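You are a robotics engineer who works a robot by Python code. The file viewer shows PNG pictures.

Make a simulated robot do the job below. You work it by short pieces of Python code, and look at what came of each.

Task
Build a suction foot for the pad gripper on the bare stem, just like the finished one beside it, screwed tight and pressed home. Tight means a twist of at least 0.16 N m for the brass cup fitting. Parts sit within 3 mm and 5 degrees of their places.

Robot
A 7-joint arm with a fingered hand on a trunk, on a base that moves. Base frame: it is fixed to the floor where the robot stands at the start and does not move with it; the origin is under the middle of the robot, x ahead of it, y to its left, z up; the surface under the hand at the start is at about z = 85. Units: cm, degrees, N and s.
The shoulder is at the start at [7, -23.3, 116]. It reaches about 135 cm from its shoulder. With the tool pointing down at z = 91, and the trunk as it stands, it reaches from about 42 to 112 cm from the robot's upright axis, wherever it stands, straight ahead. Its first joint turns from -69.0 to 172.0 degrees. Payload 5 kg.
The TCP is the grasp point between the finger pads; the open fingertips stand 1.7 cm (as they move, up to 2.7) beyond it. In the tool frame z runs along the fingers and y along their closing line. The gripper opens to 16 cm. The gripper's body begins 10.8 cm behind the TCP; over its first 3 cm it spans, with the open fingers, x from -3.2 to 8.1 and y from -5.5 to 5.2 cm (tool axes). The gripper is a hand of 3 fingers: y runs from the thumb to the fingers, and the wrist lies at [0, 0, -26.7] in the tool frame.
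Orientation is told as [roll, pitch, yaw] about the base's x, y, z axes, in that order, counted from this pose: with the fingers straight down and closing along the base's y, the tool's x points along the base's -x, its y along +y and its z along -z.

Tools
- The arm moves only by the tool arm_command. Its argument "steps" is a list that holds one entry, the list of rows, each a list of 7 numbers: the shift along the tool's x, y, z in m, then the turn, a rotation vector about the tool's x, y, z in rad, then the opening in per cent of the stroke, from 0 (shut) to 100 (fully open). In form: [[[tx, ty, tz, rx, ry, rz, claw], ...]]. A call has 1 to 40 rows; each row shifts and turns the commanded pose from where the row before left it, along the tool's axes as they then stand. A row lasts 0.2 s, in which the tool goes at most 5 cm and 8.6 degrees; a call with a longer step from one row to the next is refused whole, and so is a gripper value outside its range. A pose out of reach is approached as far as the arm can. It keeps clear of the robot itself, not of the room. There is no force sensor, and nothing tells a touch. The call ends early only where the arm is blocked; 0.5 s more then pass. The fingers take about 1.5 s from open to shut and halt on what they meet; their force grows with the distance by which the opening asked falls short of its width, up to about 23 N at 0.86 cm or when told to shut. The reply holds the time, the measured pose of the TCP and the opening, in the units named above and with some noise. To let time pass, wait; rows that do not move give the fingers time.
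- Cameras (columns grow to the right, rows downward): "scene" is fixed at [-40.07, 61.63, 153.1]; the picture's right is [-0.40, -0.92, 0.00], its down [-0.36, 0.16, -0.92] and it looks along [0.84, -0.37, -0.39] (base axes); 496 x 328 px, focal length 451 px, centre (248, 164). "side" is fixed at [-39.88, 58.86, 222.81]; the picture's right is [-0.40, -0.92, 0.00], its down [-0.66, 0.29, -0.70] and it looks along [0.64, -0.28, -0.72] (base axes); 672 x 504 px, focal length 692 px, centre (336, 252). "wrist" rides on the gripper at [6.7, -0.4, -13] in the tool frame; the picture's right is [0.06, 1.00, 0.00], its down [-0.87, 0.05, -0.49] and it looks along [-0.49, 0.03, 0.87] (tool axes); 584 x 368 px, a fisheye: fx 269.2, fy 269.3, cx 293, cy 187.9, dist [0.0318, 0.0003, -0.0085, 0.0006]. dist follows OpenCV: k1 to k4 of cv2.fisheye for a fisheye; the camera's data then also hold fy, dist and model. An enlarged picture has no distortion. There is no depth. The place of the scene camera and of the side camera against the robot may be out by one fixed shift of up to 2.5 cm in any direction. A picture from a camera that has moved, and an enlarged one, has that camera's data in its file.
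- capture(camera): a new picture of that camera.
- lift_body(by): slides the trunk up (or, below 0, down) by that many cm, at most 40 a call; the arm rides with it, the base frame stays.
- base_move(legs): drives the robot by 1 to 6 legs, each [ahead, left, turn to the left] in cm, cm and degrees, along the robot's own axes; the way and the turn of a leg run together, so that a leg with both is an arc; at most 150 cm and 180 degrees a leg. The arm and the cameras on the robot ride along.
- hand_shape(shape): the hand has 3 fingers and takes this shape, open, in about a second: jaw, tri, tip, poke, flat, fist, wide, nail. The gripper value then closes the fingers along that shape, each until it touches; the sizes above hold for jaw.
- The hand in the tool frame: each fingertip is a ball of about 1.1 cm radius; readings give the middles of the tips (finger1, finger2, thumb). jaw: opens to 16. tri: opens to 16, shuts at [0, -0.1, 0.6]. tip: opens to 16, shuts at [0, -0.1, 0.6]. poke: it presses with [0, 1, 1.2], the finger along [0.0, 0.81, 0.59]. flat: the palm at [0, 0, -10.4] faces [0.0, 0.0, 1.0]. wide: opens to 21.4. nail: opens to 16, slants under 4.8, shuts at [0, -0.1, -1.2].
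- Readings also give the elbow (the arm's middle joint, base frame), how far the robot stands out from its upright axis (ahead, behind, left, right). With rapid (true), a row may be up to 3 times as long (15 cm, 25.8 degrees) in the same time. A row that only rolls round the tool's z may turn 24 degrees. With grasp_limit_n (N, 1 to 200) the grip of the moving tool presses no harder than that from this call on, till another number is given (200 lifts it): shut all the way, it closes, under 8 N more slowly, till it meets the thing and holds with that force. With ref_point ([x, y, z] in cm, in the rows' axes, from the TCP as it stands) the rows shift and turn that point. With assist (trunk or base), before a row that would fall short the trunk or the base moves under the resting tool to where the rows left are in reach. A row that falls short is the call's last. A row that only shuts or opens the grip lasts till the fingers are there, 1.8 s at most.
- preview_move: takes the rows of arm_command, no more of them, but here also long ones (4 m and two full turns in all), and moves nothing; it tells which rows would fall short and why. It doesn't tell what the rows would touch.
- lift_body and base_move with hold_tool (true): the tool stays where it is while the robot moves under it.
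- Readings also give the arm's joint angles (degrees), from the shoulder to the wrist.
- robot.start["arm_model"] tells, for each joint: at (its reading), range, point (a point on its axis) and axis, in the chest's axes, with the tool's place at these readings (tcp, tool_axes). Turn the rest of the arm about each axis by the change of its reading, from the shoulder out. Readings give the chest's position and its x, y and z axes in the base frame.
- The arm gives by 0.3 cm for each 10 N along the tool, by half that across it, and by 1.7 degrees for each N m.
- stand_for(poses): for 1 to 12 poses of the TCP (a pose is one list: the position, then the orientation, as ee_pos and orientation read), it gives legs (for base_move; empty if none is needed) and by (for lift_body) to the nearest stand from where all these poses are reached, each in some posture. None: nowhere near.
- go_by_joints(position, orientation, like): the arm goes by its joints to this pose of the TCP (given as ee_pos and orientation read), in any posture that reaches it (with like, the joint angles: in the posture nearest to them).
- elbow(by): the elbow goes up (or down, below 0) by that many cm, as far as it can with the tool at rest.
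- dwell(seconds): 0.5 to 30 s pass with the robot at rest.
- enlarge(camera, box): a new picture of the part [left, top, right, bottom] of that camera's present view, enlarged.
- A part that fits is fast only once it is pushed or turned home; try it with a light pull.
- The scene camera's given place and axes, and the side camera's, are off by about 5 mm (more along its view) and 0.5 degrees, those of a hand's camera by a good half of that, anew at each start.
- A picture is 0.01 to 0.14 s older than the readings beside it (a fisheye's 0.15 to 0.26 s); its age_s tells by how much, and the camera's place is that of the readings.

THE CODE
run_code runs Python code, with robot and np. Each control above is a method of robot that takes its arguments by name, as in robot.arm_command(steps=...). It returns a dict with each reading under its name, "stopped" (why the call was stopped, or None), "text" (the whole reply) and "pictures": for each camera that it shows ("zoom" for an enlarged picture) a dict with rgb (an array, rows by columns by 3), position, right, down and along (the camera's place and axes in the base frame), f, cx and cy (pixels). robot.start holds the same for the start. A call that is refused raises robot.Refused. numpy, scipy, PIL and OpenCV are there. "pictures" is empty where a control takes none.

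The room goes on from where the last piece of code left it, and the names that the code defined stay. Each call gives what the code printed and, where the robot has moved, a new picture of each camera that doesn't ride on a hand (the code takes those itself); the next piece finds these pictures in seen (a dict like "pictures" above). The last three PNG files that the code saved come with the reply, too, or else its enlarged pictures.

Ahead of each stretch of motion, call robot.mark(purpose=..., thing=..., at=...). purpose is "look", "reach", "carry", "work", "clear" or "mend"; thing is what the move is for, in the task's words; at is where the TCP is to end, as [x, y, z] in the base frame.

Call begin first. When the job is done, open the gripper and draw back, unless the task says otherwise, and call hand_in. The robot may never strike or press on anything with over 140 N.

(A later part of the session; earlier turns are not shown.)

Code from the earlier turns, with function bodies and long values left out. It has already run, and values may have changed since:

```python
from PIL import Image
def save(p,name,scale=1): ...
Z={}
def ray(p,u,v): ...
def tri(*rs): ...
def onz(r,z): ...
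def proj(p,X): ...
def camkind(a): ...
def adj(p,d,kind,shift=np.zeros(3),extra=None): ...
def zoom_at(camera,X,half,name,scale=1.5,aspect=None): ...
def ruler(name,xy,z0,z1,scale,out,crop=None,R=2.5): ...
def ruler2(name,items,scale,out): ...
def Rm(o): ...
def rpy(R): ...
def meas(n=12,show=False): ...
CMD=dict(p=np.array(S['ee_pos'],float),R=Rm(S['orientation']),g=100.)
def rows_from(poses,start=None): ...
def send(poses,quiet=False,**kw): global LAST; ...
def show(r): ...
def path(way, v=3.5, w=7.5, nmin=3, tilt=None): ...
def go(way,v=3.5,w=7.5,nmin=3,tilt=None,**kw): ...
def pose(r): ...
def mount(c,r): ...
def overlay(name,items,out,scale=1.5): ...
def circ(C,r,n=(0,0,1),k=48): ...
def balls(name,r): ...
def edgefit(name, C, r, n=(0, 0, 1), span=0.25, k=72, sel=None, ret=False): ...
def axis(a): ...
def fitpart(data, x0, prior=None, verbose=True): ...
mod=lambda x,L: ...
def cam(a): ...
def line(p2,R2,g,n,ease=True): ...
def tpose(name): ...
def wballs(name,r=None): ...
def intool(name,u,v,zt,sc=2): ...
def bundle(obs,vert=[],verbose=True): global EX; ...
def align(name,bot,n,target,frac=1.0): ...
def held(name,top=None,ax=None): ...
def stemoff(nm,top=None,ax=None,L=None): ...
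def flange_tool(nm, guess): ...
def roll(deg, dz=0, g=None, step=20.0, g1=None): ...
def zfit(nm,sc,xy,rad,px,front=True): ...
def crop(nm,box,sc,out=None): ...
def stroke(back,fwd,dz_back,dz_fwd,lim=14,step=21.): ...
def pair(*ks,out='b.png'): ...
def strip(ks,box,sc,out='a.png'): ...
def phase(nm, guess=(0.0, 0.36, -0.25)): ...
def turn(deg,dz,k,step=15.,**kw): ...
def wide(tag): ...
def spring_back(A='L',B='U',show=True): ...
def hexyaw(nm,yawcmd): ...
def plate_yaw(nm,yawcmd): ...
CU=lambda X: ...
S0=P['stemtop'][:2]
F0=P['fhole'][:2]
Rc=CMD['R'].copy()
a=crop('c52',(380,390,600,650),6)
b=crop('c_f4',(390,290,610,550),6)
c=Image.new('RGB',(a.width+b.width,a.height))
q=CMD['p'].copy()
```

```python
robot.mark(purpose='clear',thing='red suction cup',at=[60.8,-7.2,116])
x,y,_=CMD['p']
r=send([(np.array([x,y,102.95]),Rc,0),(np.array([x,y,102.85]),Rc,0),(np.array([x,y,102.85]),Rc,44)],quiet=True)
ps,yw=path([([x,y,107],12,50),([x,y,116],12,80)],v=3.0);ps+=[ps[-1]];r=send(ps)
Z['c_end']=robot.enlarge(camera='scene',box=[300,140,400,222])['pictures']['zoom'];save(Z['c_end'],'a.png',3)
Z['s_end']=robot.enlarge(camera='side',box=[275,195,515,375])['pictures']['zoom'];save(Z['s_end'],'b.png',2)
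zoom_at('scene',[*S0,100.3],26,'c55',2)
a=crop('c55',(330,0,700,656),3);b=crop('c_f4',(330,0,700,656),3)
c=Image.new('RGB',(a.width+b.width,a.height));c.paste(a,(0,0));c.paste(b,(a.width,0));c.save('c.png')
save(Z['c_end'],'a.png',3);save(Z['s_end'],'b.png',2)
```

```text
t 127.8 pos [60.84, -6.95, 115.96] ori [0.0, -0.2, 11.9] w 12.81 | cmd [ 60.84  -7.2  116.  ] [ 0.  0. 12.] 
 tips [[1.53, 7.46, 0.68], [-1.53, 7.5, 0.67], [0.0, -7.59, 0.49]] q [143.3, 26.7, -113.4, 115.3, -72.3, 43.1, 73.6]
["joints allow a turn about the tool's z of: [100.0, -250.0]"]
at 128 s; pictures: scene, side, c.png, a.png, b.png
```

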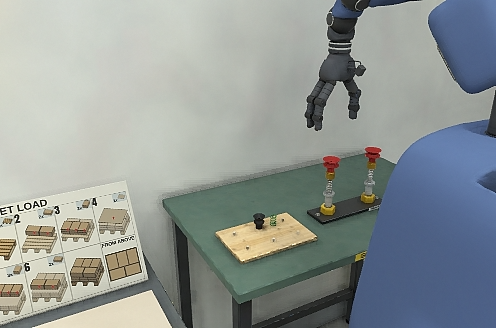

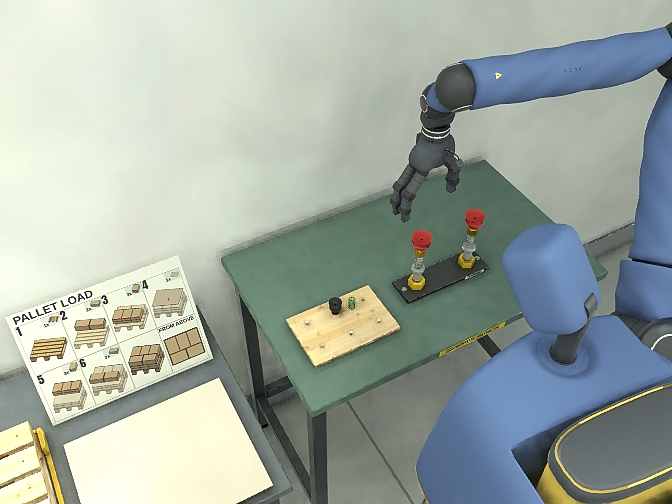

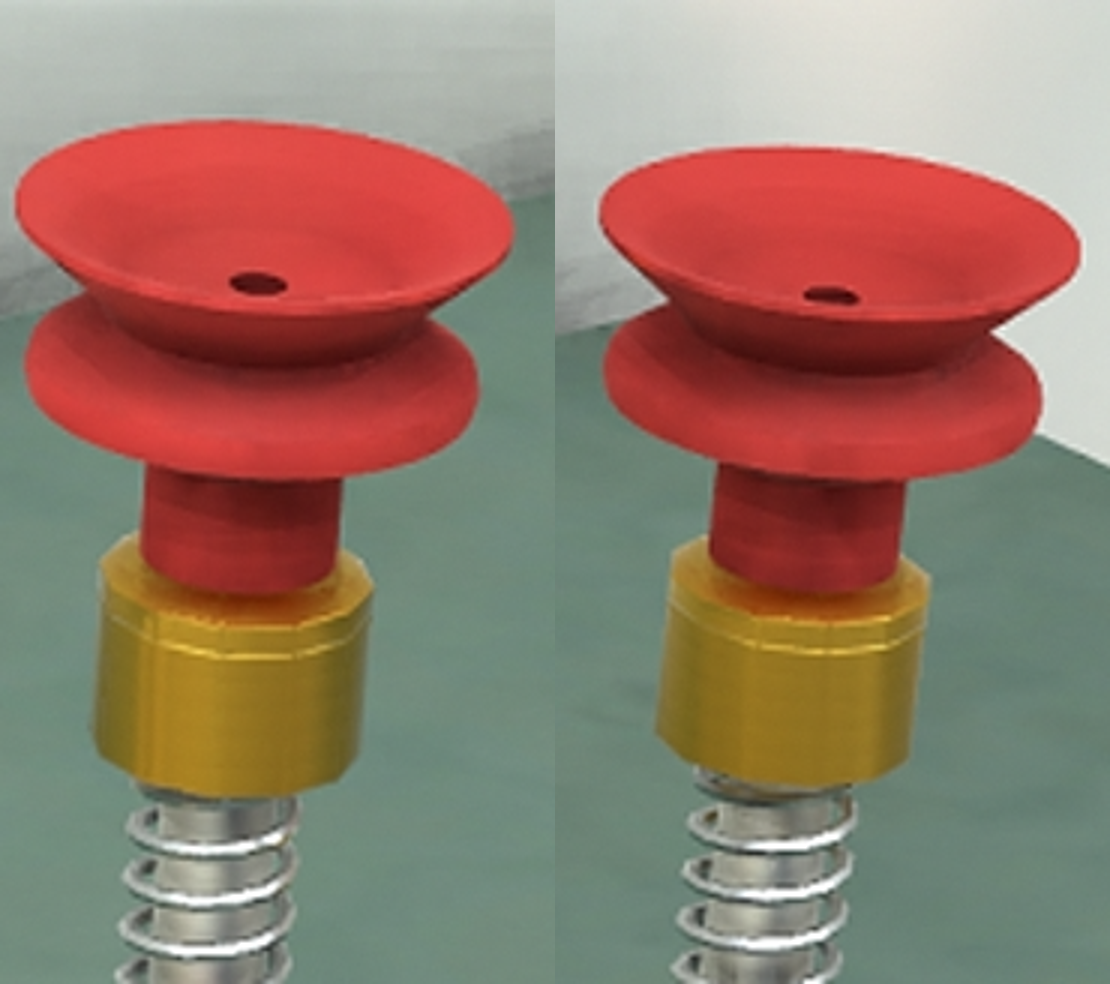

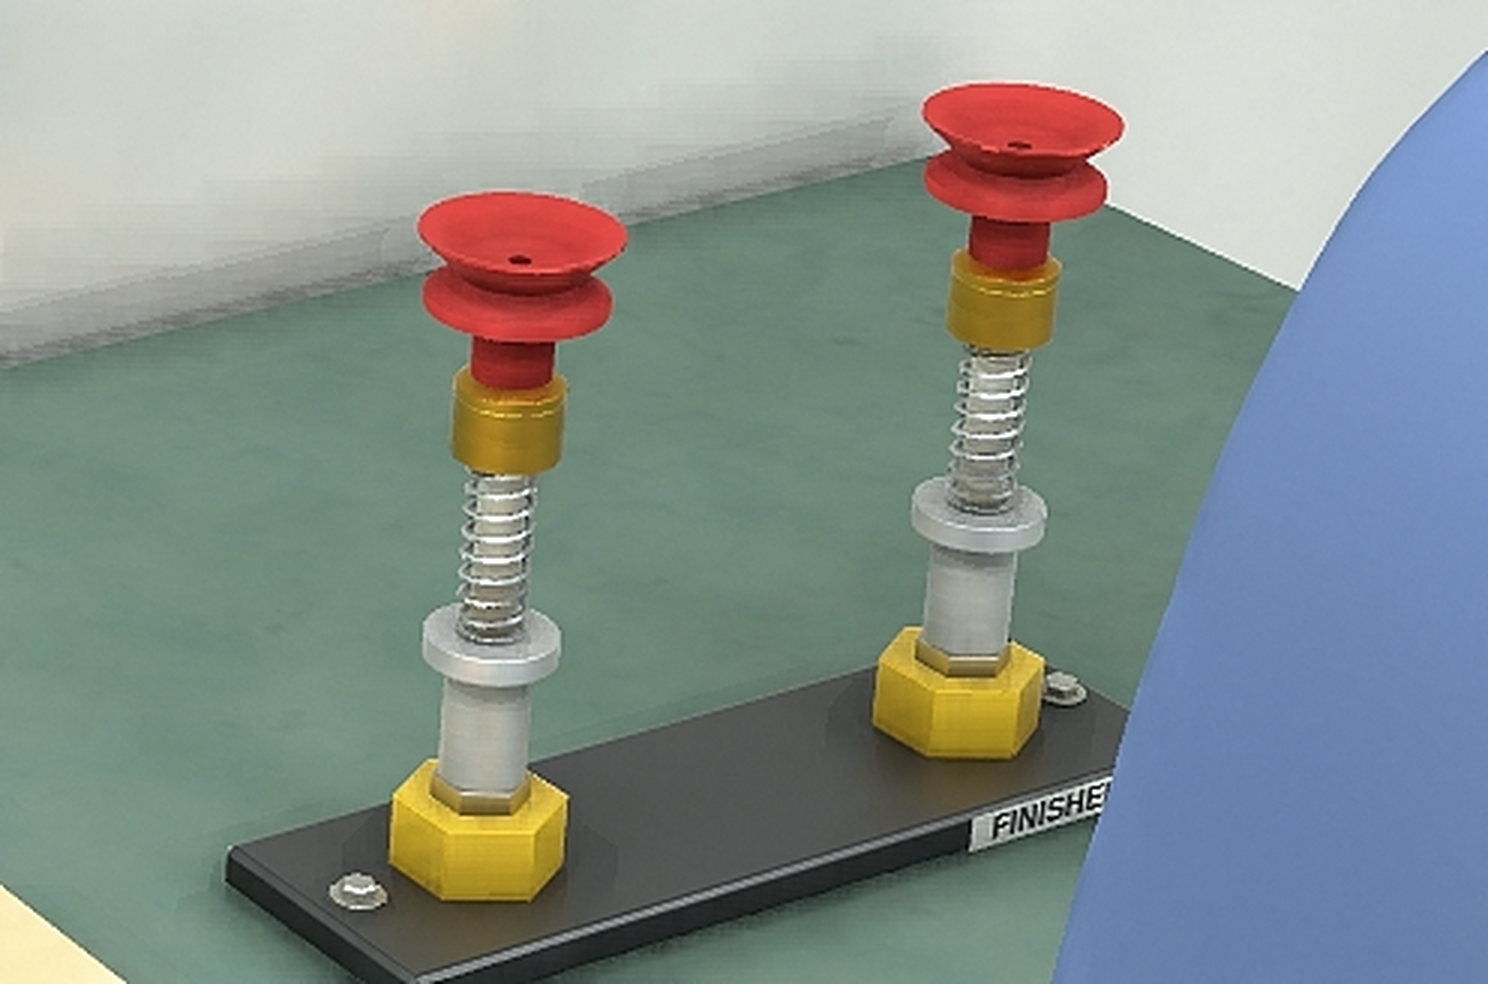

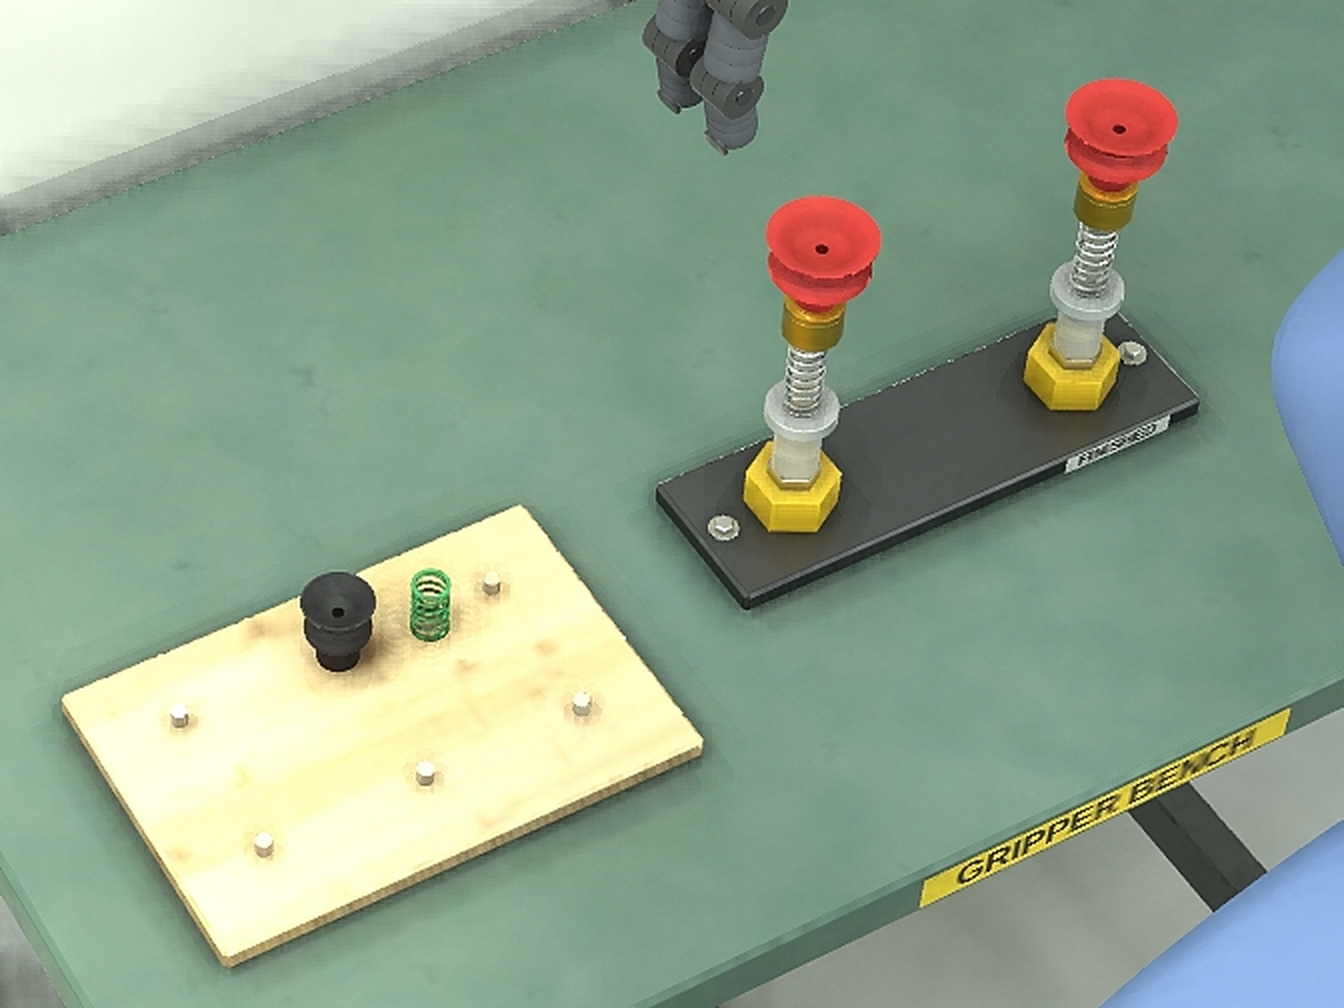

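```python
from PIL import Image
import numpy as np
def proj(p, pic):
    d = np.array(p, float) - np.array(pic['position'], float)
    z = d @ np.array(pic['along'])
    return pic['cx'] + pic['f'] * (d @ np.array(pic['right'])) / z, pic['cy'] + pic['f'] * (d @ np.array(pic['down'])) / z
r = robot.capture(camera='side')
print(r['text'])
ps = r['pictures']['side']
Image.fromarray(np.asarray(ps['rgb']).astype(np.uint8)).save('final_side_full.png')
r2 = robot.capture(camera='scene')
pc = r2['pictures']['scene']
for name, pic, hw in (('scene', pc, 60), ('side', ps, 75)):
    u, v = proj([60.8, -7, 92], pic)
    print(name, u, v)
    box = [int(u - hw), int(v - hw * 0.7), int(u + hw), int(v + hw * 0.7)]
    z = robot.enlarge(camera=name, box=box)
    Image.fromarray(np.asarray(z['pictures']['zoom']['rgb']).astype(np.uint8)).save(f'final_{name}_zoom.png')
```

```text
taken
scene 322.94397714501076 195.6549163920593
side 415.53510519723227 276.27914844565873
at 128 s; pictures: final_side_full.png, final_scene_zoom.png, final_side_zoom.png
```

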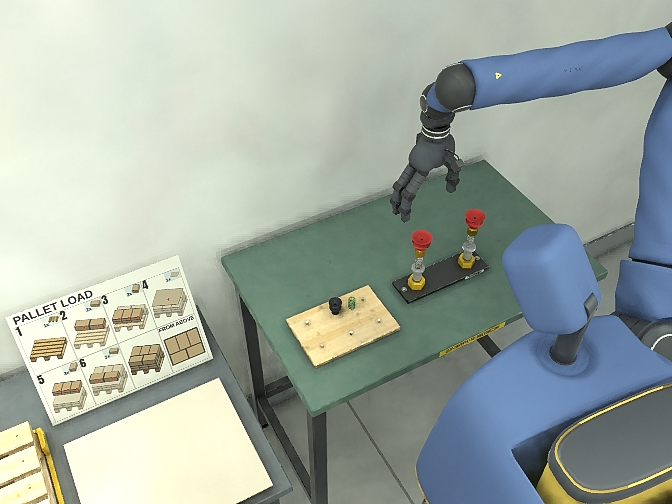

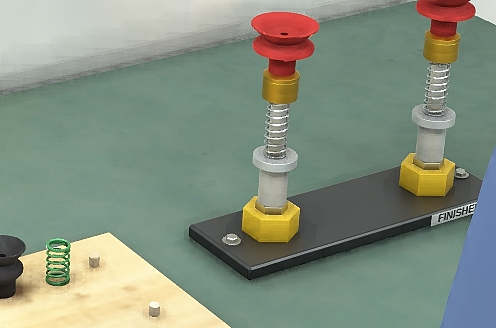

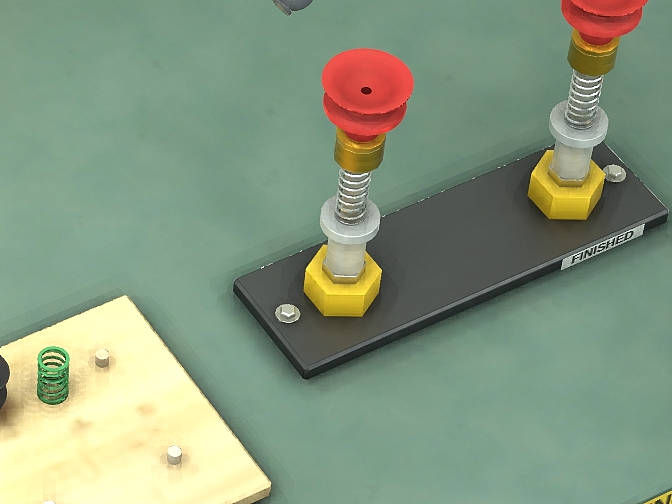

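Request:
hand_in()

```text
Handed in.
```

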